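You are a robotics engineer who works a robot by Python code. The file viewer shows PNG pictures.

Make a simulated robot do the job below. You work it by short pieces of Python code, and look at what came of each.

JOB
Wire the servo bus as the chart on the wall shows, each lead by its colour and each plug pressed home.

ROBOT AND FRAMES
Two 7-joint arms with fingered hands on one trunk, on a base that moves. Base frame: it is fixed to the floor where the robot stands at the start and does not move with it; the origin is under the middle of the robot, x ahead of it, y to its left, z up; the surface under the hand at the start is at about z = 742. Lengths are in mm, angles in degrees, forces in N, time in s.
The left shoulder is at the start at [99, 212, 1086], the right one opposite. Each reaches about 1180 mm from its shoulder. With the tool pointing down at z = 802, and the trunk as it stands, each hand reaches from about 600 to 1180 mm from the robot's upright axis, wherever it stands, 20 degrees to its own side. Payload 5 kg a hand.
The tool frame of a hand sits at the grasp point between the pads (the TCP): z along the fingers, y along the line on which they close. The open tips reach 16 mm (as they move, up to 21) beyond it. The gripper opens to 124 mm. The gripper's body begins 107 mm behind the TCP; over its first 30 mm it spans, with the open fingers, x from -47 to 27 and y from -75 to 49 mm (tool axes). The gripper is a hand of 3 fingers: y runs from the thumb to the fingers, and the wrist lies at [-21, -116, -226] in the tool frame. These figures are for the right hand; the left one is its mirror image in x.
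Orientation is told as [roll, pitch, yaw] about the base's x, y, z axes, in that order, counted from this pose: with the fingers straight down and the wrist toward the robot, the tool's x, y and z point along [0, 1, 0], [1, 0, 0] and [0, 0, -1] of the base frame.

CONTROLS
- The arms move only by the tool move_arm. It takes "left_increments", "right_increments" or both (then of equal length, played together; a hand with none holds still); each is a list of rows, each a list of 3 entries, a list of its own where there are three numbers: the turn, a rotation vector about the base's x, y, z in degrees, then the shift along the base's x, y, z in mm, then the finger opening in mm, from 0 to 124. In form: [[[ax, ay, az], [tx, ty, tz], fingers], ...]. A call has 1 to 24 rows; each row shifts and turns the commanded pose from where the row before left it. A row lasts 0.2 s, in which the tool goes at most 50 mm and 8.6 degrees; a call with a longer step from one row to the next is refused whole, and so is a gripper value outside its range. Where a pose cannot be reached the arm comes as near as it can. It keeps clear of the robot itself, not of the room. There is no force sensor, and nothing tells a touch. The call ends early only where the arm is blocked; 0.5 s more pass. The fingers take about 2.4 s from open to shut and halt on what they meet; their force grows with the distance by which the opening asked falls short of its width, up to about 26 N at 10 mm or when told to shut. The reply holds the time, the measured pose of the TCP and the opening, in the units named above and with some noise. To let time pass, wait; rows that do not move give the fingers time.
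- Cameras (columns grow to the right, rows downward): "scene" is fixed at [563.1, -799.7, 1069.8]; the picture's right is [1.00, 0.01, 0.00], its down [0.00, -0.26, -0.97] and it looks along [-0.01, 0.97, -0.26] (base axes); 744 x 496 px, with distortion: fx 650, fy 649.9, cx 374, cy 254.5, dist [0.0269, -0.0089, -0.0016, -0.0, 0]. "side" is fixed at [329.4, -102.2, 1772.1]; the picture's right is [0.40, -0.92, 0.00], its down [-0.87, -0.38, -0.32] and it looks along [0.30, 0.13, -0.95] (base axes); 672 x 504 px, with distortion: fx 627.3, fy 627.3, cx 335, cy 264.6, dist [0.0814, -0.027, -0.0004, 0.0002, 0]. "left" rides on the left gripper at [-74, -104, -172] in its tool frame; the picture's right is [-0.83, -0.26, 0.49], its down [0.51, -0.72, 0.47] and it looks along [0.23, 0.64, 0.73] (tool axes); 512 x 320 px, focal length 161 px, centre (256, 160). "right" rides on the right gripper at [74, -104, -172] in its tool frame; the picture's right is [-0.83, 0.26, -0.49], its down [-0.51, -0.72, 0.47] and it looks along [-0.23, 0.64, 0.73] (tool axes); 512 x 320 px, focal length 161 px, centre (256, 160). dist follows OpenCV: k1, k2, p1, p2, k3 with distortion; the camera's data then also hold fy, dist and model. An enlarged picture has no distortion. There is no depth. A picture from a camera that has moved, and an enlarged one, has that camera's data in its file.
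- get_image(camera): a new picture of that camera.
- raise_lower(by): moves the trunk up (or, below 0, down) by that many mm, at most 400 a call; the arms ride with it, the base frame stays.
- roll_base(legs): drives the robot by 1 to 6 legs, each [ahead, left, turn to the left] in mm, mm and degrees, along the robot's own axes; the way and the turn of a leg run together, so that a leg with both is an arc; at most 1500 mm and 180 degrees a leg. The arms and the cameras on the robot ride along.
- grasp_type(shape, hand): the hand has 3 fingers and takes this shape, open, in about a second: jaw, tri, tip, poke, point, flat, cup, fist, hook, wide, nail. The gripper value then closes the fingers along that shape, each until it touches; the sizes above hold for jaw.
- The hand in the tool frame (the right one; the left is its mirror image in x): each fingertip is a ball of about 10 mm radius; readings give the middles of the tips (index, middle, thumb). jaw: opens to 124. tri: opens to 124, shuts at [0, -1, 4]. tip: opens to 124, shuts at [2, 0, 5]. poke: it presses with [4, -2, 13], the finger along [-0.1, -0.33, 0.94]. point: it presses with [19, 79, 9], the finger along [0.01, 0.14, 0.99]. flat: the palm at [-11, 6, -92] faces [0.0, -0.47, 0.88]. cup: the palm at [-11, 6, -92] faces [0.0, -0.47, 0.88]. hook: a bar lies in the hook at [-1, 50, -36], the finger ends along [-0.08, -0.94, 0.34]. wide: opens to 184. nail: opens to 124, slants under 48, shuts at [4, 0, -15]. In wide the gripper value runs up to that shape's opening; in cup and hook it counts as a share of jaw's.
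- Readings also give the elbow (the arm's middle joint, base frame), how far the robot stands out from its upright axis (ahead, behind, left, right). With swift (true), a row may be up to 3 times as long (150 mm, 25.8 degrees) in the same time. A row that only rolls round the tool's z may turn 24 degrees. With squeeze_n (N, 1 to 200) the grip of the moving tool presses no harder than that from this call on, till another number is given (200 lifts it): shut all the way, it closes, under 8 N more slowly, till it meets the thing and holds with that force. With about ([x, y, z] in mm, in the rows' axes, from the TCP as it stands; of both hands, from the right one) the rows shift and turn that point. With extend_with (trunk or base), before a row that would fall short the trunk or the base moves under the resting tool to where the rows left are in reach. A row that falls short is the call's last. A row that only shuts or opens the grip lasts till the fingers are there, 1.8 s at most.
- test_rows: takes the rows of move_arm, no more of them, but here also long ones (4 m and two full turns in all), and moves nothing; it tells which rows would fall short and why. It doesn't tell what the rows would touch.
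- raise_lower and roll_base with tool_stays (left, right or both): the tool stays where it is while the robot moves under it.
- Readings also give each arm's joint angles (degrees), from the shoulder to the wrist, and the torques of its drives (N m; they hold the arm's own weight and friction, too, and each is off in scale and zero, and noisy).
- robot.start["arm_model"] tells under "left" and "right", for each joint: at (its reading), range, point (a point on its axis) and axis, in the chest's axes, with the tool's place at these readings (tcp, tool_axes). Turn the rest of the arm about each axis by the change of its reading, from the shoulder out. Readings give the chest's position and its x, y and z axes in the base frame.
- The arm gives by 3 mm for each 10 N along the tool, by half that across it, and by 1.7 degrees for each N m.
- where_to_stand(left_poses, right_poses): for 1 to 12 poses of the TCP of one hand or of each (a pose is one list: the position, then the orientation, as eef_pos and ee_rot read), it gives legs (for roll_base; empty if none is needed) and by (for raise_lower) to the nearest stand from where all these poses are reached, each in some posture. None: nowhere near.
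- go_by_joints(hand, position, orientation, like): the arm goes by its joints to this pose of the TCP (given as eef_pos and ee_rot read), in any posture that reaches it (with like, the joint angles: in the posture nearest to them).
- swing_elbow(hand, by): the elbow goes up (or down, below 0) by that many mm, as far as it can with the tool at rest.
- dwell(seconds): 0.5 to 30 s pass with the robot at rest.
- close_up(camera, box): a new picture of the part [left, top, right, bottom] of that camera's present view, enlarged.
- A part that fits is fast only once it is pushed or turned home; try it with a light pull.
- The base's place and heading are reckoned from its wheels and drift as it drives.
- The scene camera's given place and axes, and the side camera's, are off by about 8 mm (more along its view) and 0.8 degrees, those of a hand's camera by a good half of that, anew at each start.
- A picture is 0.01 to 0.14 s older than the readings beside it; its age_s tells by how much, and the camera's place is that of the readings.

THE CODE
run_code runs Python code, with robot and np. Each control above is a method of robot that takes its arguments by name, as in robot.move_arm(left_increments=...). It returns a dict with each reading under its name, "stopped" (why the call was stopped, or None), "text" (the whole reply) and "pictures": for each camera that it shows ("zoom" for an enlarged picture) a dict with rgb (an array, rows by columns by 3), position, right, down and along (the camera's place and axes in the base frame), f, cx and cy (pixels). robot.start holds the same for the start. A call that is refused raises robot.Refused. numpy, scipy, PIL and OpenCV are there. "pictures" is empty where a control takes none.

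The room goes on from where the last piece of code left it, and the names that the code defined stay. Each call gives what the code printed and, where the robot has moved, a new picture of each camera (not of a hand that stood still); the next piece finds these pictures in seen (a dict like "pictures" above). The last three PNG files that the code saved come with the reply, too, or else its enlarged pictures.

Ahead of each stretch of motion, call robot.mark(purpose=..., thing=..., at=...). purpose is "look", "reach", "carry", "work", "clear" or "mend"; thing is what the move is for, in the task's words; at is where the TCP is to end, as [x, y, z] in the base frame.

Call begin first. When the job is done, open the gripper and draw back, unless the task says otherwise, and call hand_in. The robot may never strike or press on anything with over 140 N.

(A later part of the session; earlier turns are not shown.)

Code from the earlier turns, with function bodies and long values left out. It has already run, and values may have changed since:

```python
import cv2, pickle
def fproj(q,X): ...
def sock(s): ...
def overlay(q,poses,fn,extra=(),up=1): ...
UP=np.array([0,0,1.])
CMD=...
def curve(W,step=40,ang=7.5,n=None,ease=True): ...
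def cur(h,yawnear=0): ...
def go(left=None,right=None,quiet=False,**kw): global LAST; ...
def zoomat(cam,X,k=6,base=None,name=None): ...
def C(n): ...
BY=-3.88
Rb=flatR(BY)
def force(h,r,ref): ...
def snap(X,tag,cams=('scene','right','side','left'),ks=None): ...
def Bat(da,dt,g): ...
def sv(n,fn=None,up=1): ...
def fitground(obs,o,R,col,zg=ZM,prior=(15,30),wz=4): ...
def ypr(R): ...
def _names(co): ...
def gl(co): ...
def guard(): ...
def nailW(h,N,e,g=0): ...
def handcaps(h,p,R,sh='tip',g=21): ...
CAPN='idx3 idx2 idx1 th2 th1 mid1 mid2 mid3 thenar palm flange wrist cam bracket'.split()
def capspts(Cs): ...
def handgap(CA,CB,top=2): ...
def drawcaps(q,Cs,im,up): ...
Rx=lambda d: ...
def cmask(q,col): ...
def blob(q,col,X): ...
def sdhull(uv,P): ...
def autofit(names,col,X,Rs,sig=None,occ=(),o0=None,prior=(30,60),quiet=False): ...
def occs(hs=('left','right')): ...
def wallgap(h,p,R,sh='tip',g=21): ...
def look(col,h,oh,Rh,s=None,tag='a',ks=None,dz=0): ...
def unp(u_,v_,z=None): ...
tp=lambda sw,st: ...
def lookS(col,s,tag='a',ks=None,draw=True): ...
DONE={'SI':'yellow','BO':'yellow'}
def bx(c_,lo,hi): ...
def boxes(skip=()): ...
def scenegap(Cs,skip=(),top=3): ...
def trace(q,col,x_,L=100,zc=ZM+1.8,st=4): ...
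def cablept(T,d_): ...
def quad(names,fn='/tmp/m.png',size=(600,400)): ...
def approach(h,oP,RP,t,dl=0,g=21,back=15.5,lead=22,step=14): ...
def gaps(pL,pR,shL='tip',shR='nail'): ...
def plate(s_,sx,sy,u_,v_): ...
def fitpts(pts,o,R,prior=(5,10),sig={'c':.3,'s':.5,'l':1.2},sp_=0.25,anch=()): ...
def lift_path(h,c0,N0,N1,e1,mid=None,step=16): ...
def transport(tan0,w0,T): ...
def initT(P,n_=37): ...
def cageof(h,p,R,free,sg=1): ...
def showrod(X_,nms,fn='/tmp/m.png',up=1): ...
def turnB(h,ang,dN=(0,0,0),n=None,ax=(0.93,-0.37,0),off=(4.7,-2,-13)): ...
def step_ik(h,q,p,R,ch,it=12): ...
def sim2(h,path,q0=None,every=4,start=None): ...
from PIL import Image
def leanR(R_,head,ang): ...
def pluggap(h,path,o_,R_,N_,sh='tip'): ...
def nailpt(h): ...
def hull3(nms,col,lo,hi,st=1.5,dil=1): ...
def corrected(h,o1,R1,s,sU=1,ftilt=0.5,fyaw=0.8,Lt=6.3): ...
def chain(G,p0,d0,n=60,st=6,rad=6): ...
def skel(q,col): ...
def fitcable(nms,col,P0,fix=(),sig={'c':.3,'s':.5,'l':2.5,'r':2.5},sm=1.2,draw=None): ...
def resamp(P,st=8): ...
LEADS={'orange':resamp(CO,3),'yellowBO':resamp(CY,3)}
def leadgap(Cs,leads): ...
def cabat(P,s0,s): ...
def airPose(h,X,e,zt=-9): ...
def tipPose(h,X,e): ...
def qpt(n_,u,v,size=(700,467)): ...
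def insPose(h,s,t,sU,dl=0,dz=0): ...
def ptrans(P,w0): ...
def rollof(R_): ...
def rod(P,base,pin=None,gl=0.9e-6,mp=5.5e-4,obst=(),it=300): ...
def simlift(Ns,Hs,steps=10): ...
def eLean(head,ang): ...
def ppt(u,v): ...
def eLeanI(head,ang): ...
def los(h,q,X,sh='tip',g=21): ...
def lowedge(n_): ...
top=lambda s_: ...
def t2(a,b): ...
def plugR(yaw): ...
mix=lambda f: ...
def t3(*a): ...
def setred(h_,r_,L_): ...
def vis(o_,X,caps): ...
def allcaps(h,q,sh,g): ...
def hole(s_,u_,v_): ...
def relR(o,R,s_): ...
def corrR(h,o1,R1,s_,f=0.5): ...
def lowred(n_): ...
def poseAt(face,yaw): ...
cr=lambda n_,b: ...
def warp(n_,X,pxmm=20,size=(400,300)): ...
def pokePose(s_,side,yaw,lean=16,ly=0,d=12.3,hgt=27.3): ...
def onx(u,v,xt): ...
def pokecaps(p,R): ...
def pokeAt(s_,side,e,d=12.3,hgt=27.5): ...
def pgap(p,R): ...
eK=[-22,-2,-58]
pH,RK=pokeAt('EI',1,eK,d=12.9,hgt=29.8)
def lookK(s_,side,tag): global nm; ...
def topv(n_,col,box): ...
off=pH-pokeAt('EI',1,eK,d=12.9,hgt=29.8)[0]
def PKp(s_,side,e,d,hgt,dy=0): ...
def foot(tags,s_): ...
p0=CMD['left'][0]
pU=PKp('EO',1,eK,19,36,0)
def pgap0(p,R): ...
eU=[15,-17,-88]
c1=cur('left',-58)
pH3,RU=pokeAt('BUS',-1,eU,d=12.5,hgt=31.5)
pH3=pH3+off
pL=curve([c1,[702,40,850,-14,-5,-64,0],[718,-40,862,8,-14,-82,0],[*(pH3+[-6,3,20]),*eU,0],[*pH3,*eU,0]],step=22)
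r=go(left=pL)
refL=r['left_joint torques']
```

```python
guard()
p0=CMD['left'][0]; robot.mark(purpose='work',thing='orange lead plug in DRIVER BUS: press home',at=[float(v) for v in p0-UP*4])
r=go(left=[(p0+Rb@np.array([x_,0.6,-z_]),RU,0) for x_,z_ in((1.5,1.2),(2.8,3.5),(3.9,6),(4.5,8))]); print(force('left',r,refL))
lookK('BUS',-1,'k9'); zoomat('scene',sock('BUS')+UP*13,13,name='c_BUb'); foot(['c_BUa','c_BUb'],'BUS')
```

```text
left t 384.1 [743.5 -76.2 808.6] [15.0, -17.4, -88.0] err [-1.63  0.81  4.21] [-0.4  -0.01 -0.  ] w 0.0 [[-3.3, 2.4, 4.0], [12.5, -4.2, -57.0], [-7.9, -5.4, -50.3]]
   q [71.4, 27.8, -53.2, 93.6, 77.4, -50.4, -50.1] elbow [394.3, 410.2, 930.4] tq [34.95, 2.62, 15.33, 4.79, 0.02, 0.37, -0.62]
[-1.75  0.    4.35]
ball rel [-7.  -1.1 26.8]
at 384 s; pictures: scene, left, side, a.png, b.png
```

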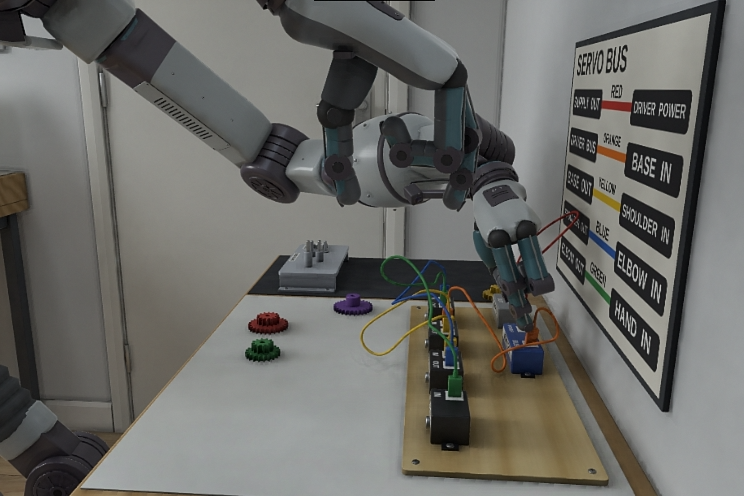

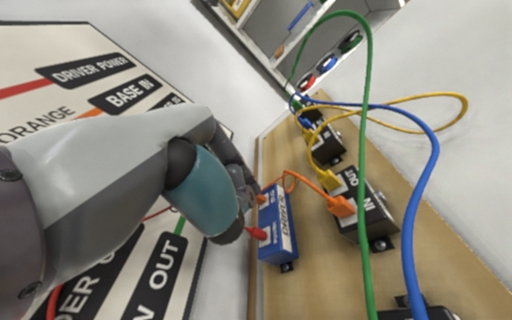

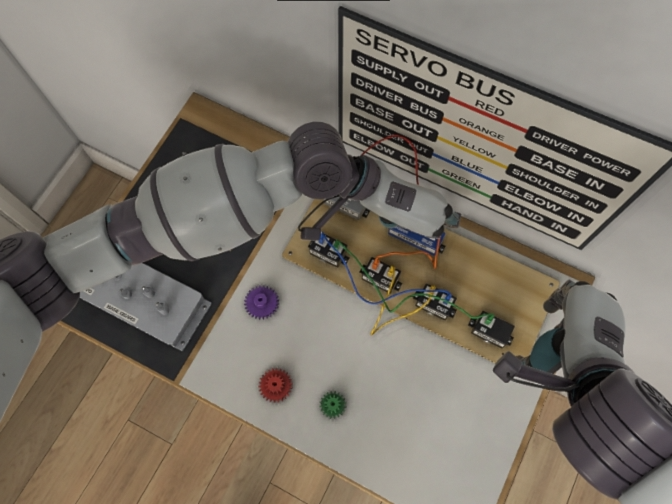

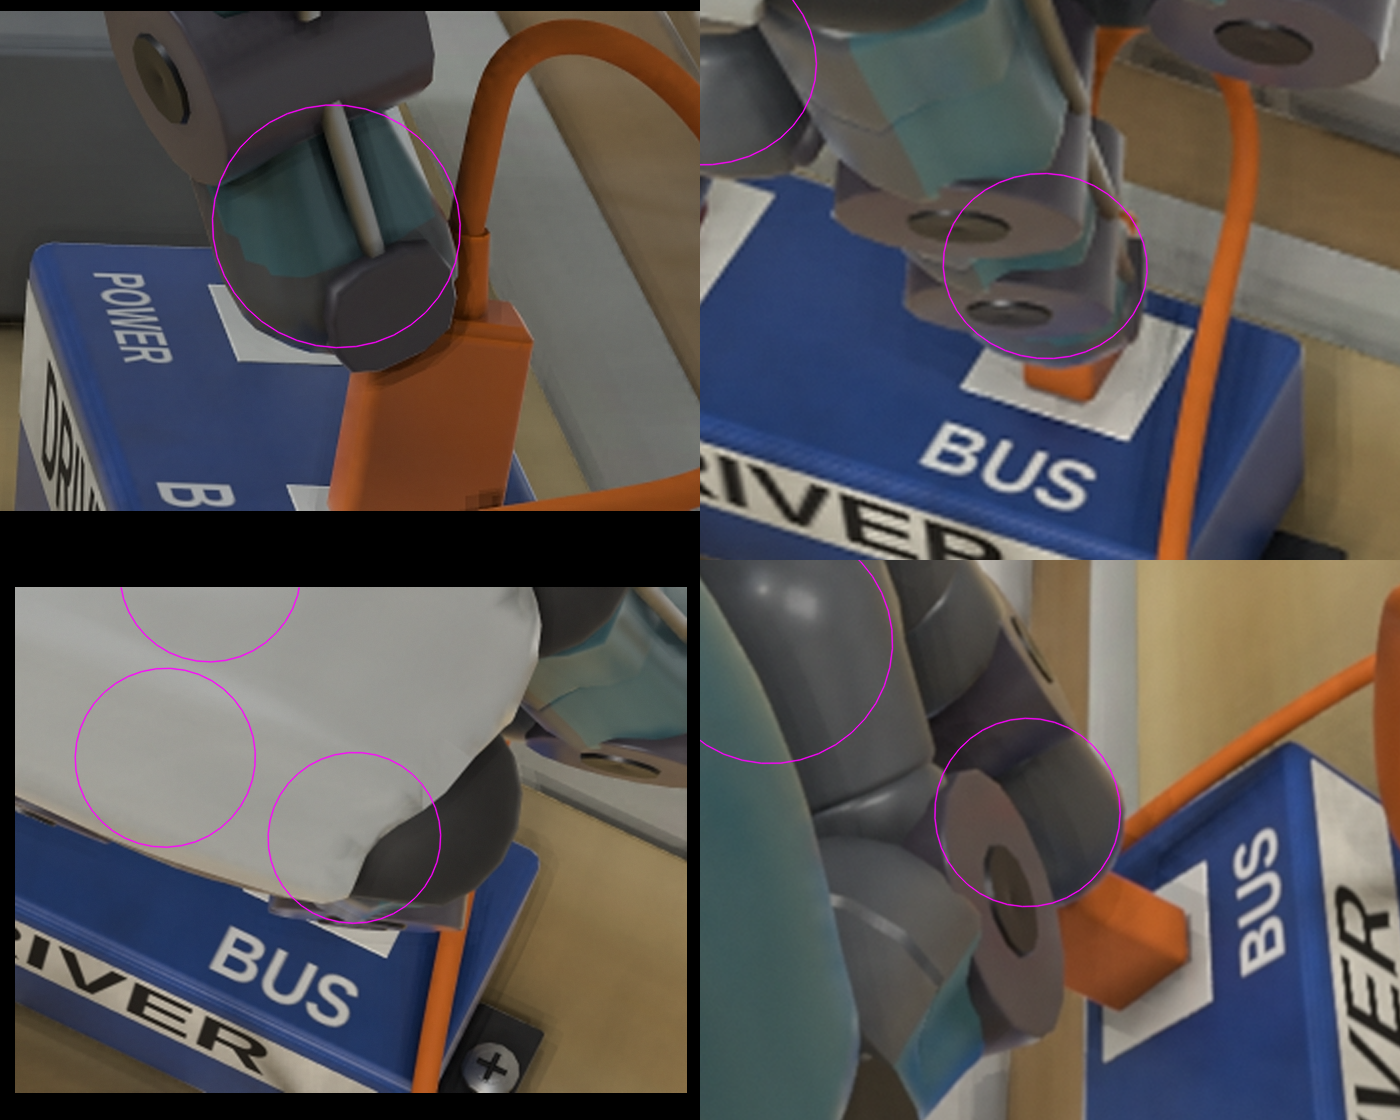

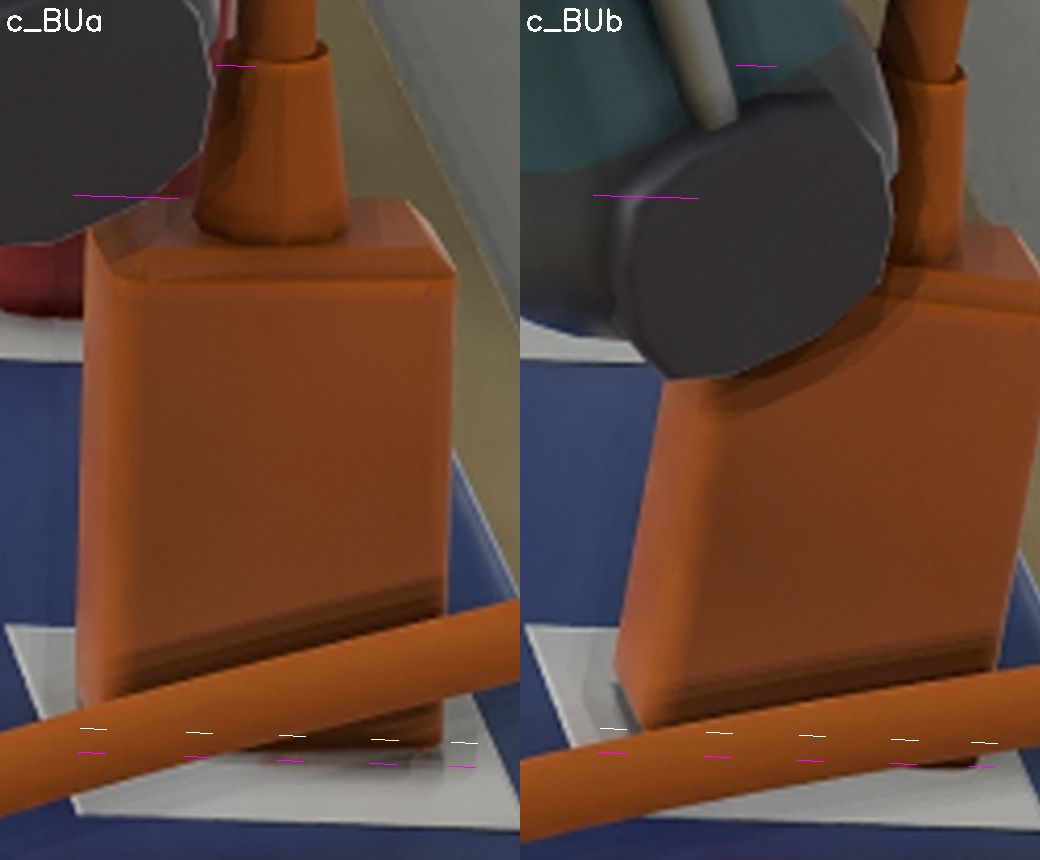

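```python
guard()
p0=CMD['left'][0]
r=go(left=[(p0+Rb@np.array([x_,0.5,-z_]),RU,0) for x_,z_ in((-1.0,1.5),(-2.0,3.2),(-2.4,5))]); print(force('left',r,refL))
lookK('BUS',-1,'k10'); zoomat('scene',sock('BUS')+UP*13,13,name='c_BUc'); foot(['c_BUa','c_BUb','c_BUc'],'BUS')
```

```text
left t 385.0 [742.1 -76.6 806.1] [15.0, -17.5, -88.0] err [-0.67 -0.25  6.71] [-0.5  -0.02  0.  ] w 0.0 [[-3.3, 2.4, 4.0], [12.5, -4.2, -57.0], [-8.4, -3.9, -50.0]]
   q [71.0, 28.0, -53.2, 93.9, 77.3, -50.1, -50.2] elbow [388.0, 411.0, 926.1] tq [31.19, 3.93, 13.45, 3.03, -0.42, -0.15, -0.74]
[-1.45 -0.51  9.11]
ball rel [-9.4 -1.2 24.6]
at 385 s; pictures: scene, side, a.png, b.png
```

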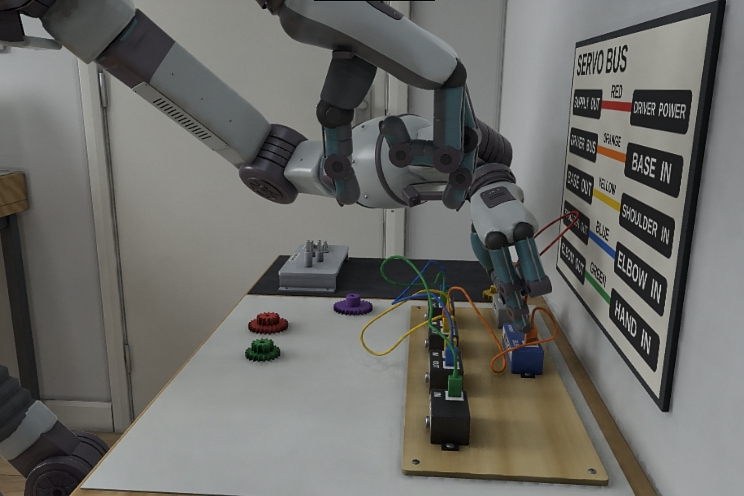

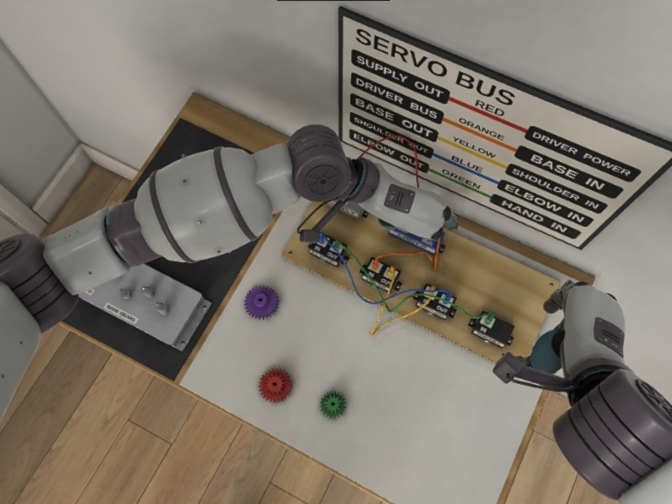

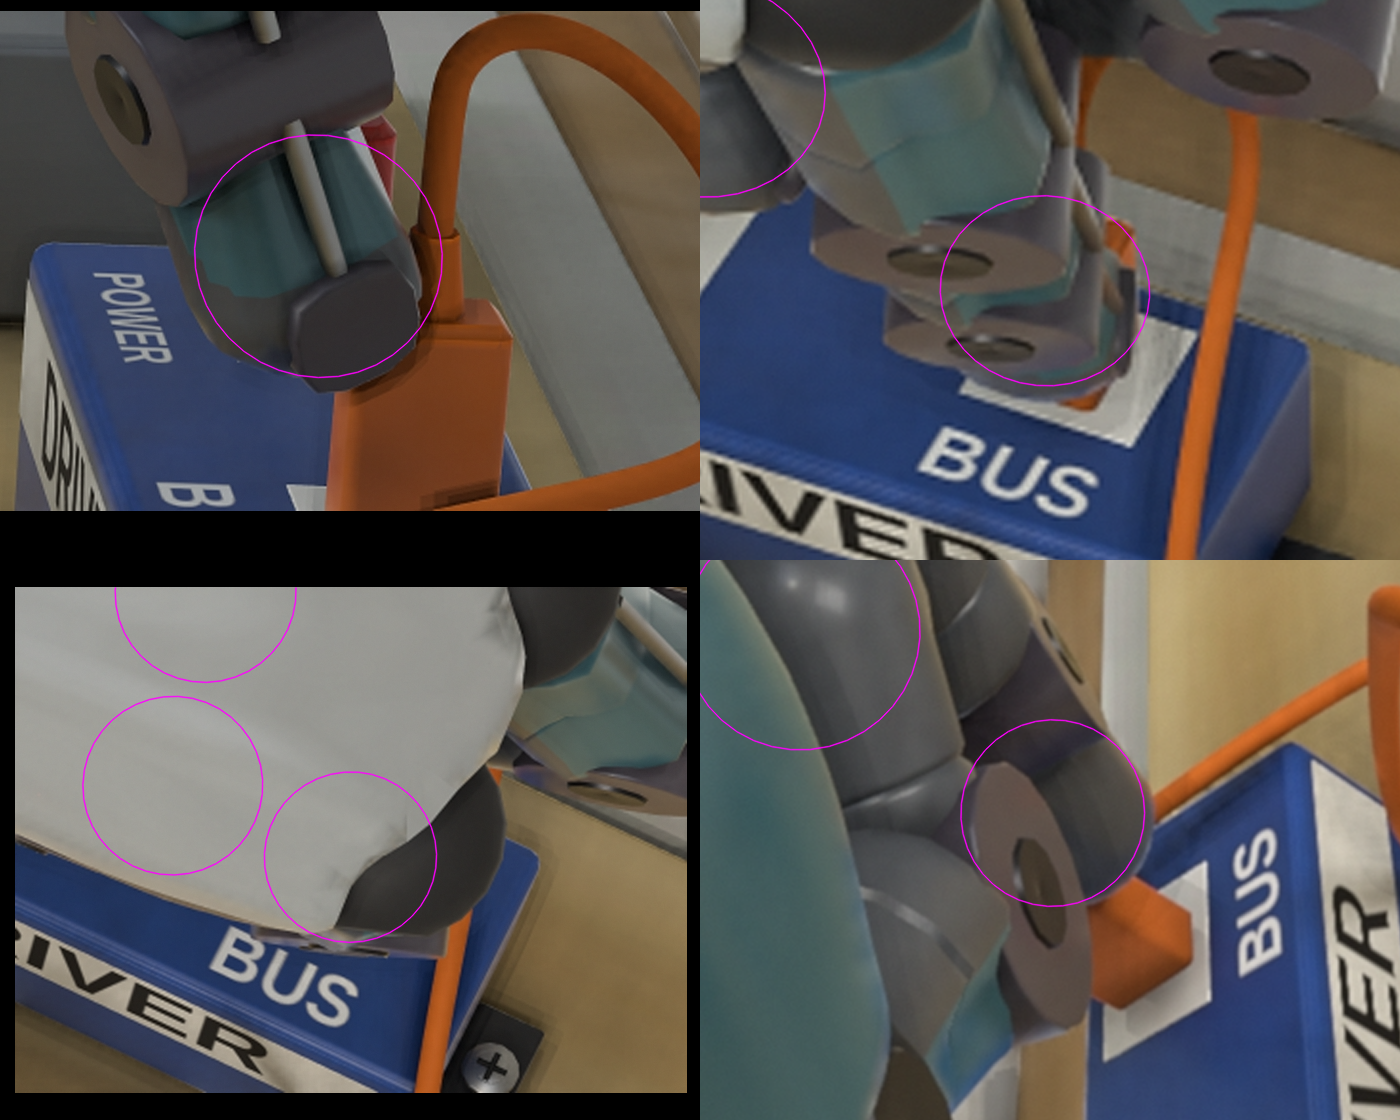

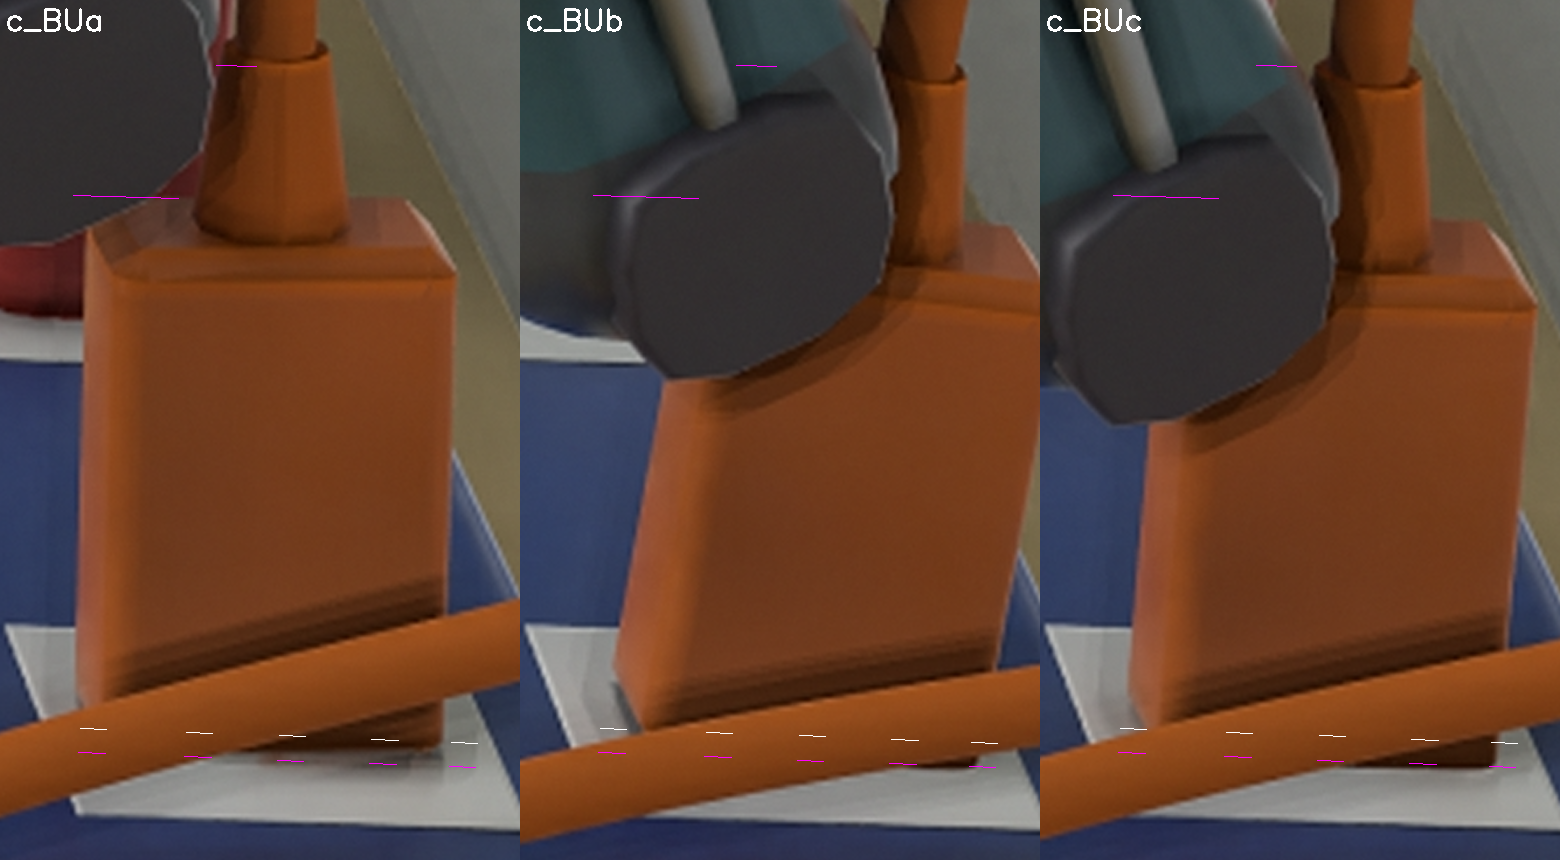

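```python
guard()
p0=CMD['left'][0]; pe=p0+Rb@np.array([-12,4,42.])
robot.mark(purpose='clear',thing='orange lead plug in DRIVER BUS',at=[float(v) for v in pe])
r=go(left=[(p0+Rb@np.array([x_,y_,z_]),RU,0) for x_,y_,z_ in((0,0,4),(-0.3,0,9),(-1.5,0,15),(-6,1,28),(-12,4,42))])
zoomat('scene',sock('BUS')+UP*13,13,name='c_BUd'); foot(['c_BUa','c_BUc','c_BUd'],'BUS')
```

```text
left t 386.6 [730.4 -69.9 842.6] [14.8, -17.2, -87.9] err [-0.67  1.65  1.21] [-0.21  0.18  0.04] w 0.0 [[-5.6, 1.2, 4.2], [12.5, -4.2, -57.0], [-8.4, -3.9, -50.0]]
   q [72.1, 29.6, -52.3, 98.4, 76.3, -52.4, -45.6] elbow [390.9, 423.8, 938.4] tq [37.16, 1.06, 17.22, 6.16, 0.8, 0.75, -0.55]
at 387 s; pictures: scene, left, side, b.png
```

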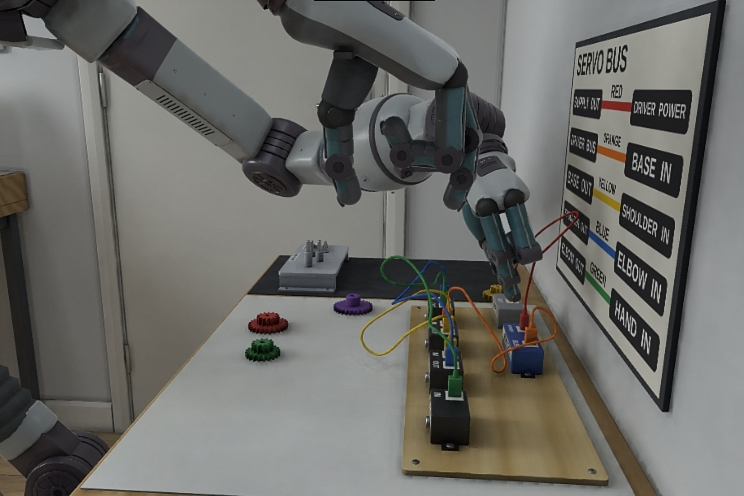

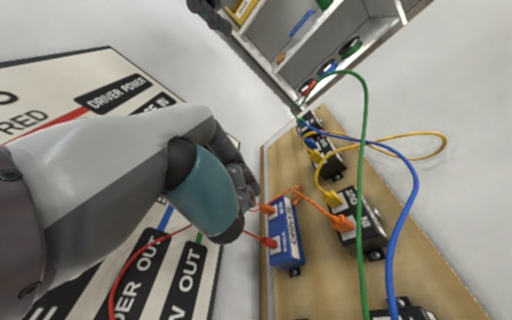

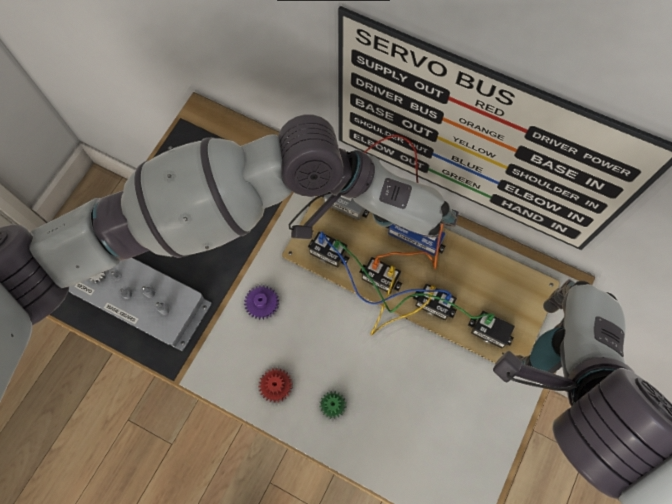

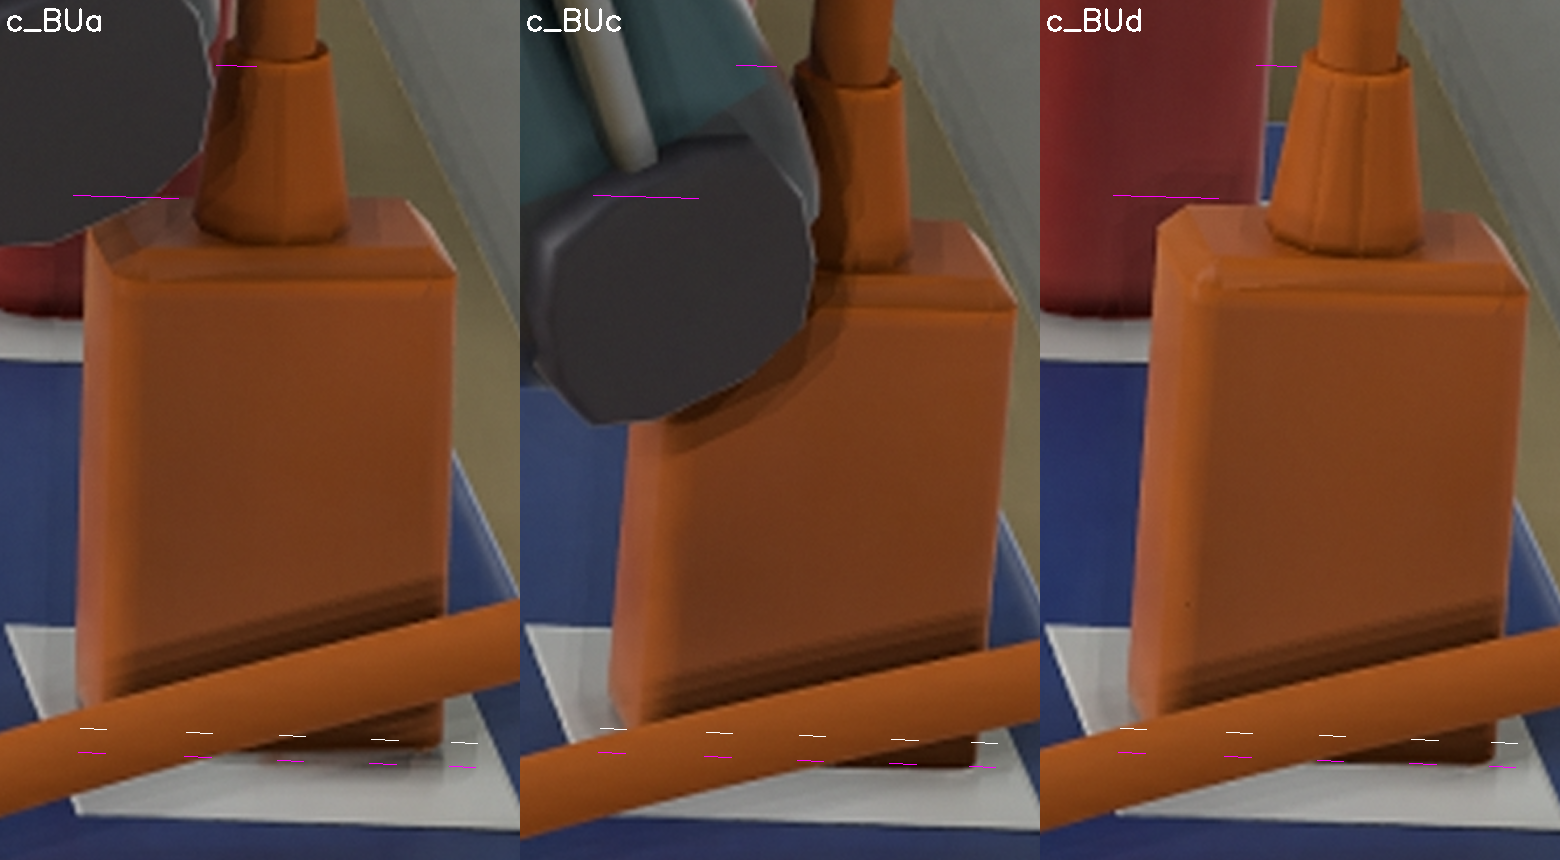

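```python
guard()
nm=[]
for s_,kk in(('BI',6),('POW',6),('BUS',6),('BO',6)):
    nm+=snap(sock(s_)+UP*6,'z'+s_,cams=('left',),ks={'left':kk})
quad(nm,'a.png',size=(700,438))
c1=cur('left',-80); endL=[600,190,1000,-5,-5,-45,0]
pL=curve([c1,[708,-35,900,10,-14,-82,0],[660,70,965,2,-9,-64,0],endL],step=32)
print([pgap0(p,R)[0] for p,R,g in pL]); sim2('left',pL,every=30); print(min(gaps(pL,[CMD['right']],'tip','tip')))
```

```text
[32, 49, 64, 82, 101, 105, 115, 129, 146, 165, 186, 195]
0 [726. -64. 858.] [ 73.  30. -52. 100.  76. -54. -42.] elb [393. 429. 946.] (80, 100) 0.0
11 [ 600.  190. 1000.] [ 70.  63. -36. 128.  78. -67.  10.] elb [ 253.  628. 1075.] (259, 264) 0.0
left worst (table, wall) [ 80 100] miss 0.0 joint step 6
163
at 387 s; pictures: a.png
```

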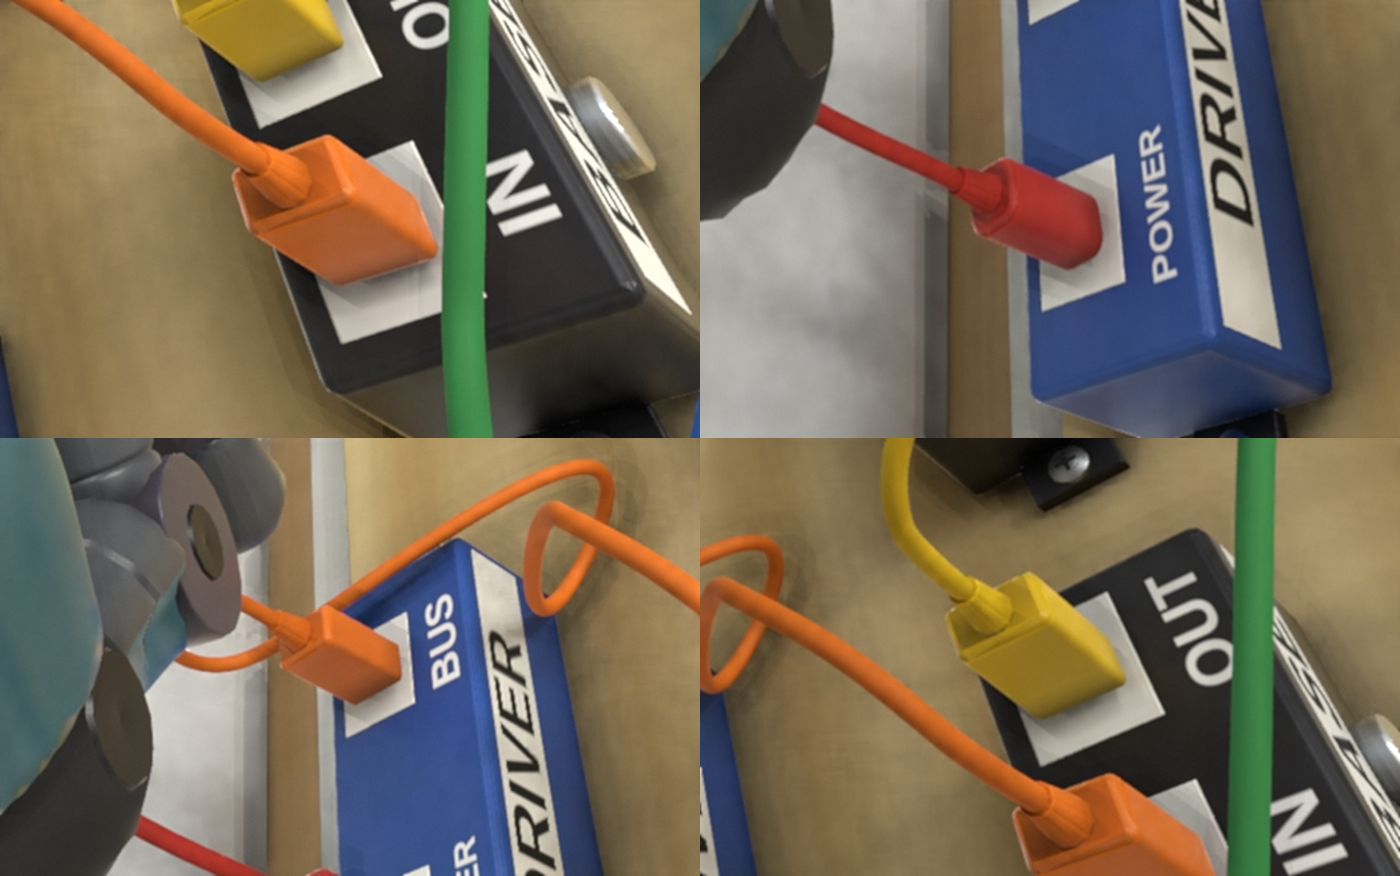

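```python
guard()
ims=[]
for s_ in['SUP','POW','BUS','HI','SO','SI','BO','BI','EO','EI']:
    zoomat('scene',sock(s_)+UP*13,14,name='c_g'+s_); q=C('c_g'+s_); col=DONE[s_]
    R_=plugR({'SUP':-22,'POW':-12}.get(s_,BY)); im=overlay(q,[(col,sock(s_),R_)],None)
    c=fproj(q,sock(s_)+UP*13)[0].astype(int); crop=Image.fromarray(im).crop((c[0]-160,c[1]-240,c[0]+160,c[1]+240)); a_=np.array(crop); cv2.putText(a_,s_,(5,30),0,1,(255,255,255),2); ims.append(a_)
Image.fromarray(np.vstack([np.hstack(ims[:5]),np.hstack(ims[5:])])).save('a.png')
foot(['c_EOa','c_EOc','c_gEO'],'EO')
```

```text
at 387 s; pictures: a.png, b.png
```

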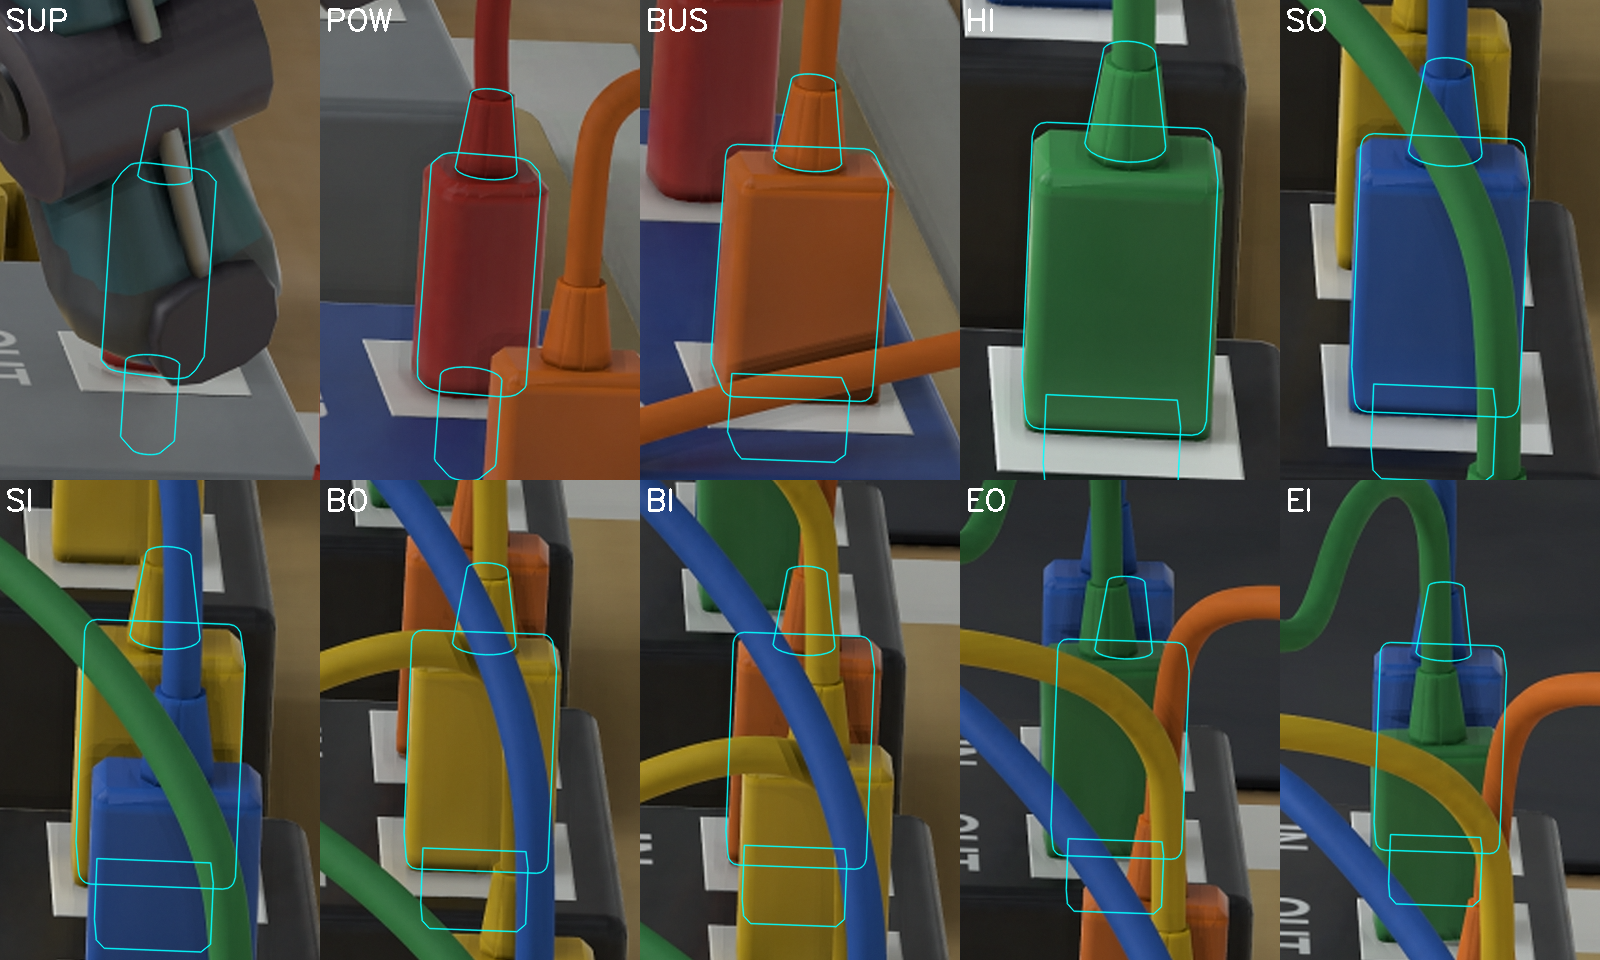

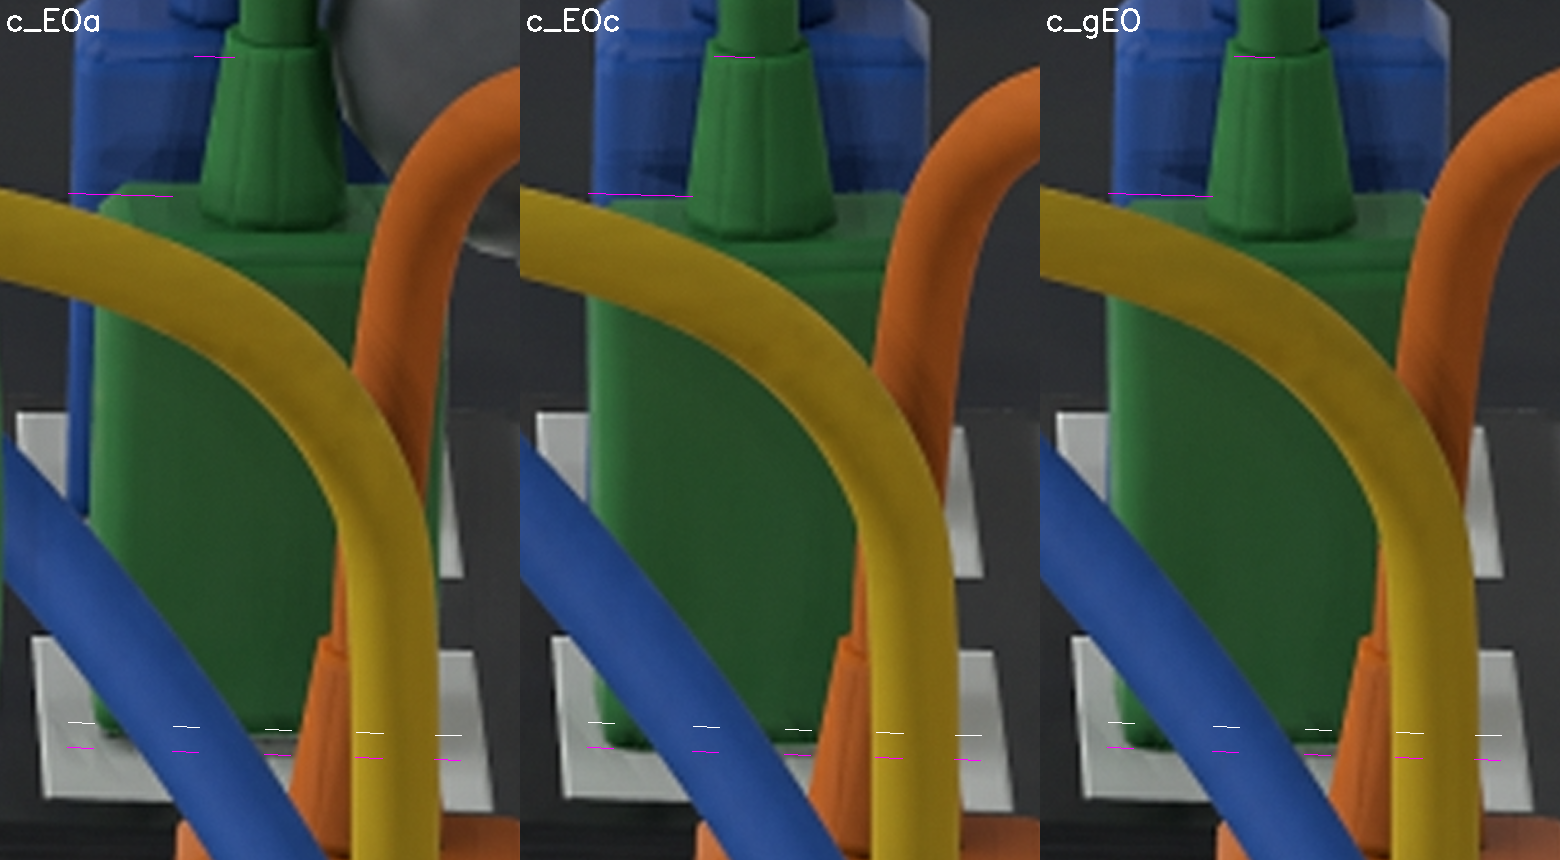

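```python
guard()
c1=cur('left',-80); pH4=PKp('EO',1,eK,10.4,30.5,0.0)
pL=curve([c1,[718,-35,864,6,-13,-81,0],[700,40,850,-15,-5,-63,0],[*PKp('EO',1,eK,15,42,-1),*eK,0],[*pH4,*eK,0]],step=22)
print([pgap0(p,R)[0] for p,R,g in pL]); sim2('left',pL,every=30)
robot.mark(purpose='mend',thing='green lead plug in ELBOW OUT: set upright and press home',at=[float(v) for v in pH4])
r=go(left=pL); refL=r['left_joint torques']; lookK('EO',1,'k11')
```

```text
[25, 35, 36, 39, 41, 41, 32, 16, 4, 0]
0 [728. -63. 849.] [ 73.  30. -52.  99.  76. -54. -43.] elb [393. 427. 945.] (78, 96) 0.0
9 [678.  59. 809.] [ 70.  39. -49.  96.  86. -66. -13.] elb [354. 489. 959.] (91, 89) 0.0
left worst (table, wall) [78 79] miss 0.0 joint step 5
left t 389.0 [675.5  61.4 807.7] [-22.1, -2.3, -57.8] err [-2.68  2.32 -1.09] [-0.31 -0.07  0.2 ] w 0.0 [[-5.6, 1.2, 4.2], [12.5, -4.2, -57.0], [-8.4, -3.9, -50.0]]
   q [70.0, 39.1, -49.1, 96.8, 86.1, -65.9, -13.5] elbow [353.0, 491.6, 957.1] tq [34.85, 7.47, 17.37, 5.76, 0.87, 0.25, -0.63]
ball rel [ 7.5  0.4 28.1]
at 389 s; pictures: scene, left, side, a.png
```

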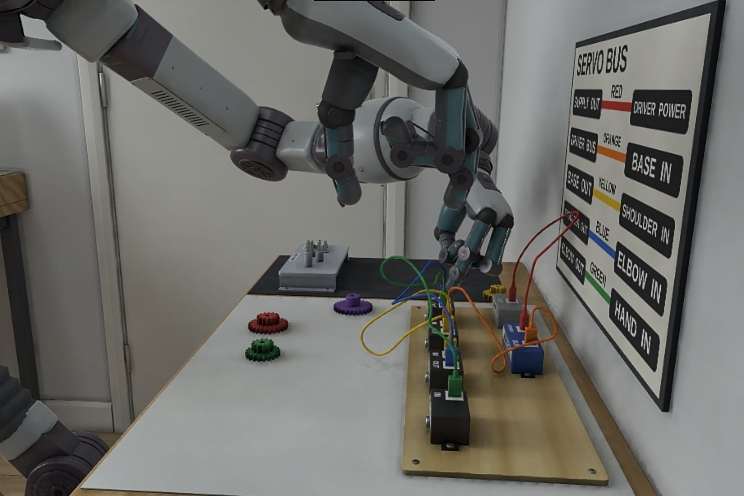

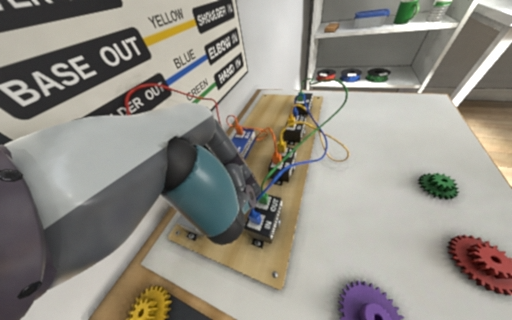

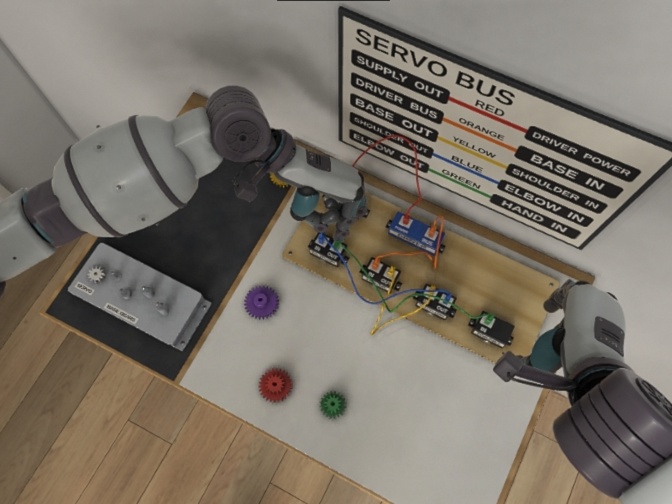

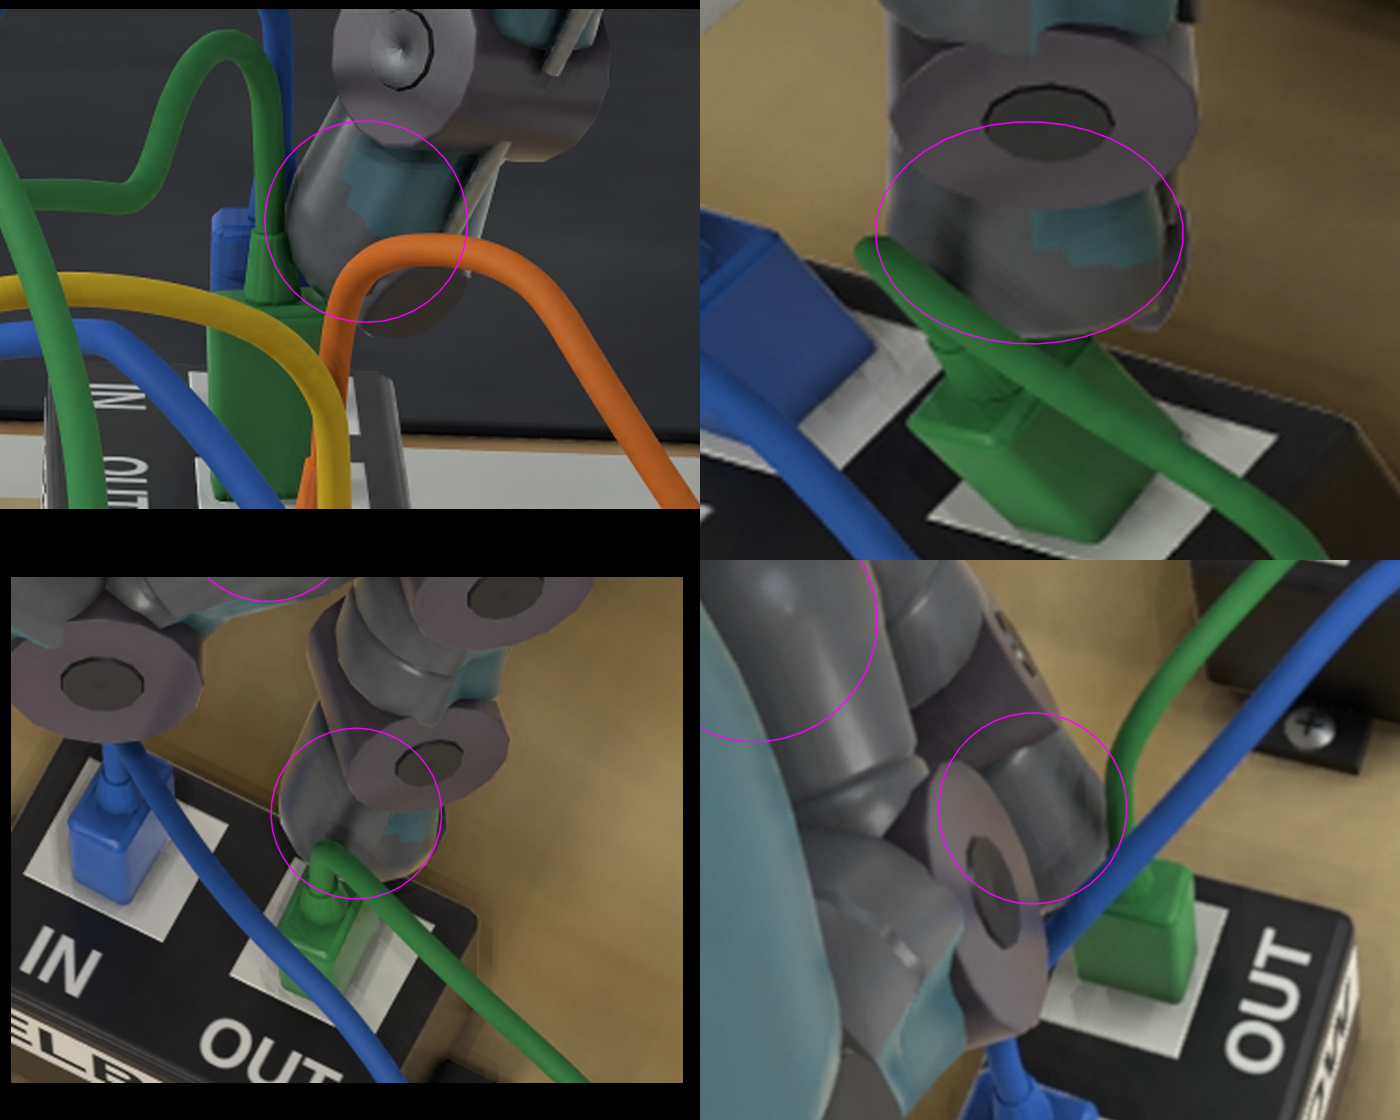

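```python
guard()
p0=CMD['left'][0]
r=go(left=[(p0+Rb@np.array([x_,-0.3,-z_]),RK,0) for x_,z_ in((-0.5,2),(-0.9,4.5),(-0.9,7))]); print(force('left',r,refL))
lookK('EO',1,'k12'); zoomat('scene',sock('EO')+UP*13,14,name='c_EOd'); foot(['c_gEO','c_EOd'],'EO')
```

```text
left t 390.0 [676.9  60.1 805.2] [-22.1, -2.3, -57.8] err [-0.36  1.26  3.41] [-0.31 -0.07  0.2 ] w 0.0 [[-5.2, 0.1, 3.8], [12.5, -4.2, -57.0], [-8.2, -5.5, -50.2]]
   q [70.2, 39.1, -49.9, 96.3, 86.3, -65.3, -13.9] elbow [353.3, 489.1, 957.2] tq [28.84, 7.98, 13.92, 4.05, 0.35, -0.55, -0.87]
[1.76 0.15 7.68]
ball rel [ 8.8 -0.3 26.1]
at 390 s; pictures: scene, left, side, a.png, b.png
```

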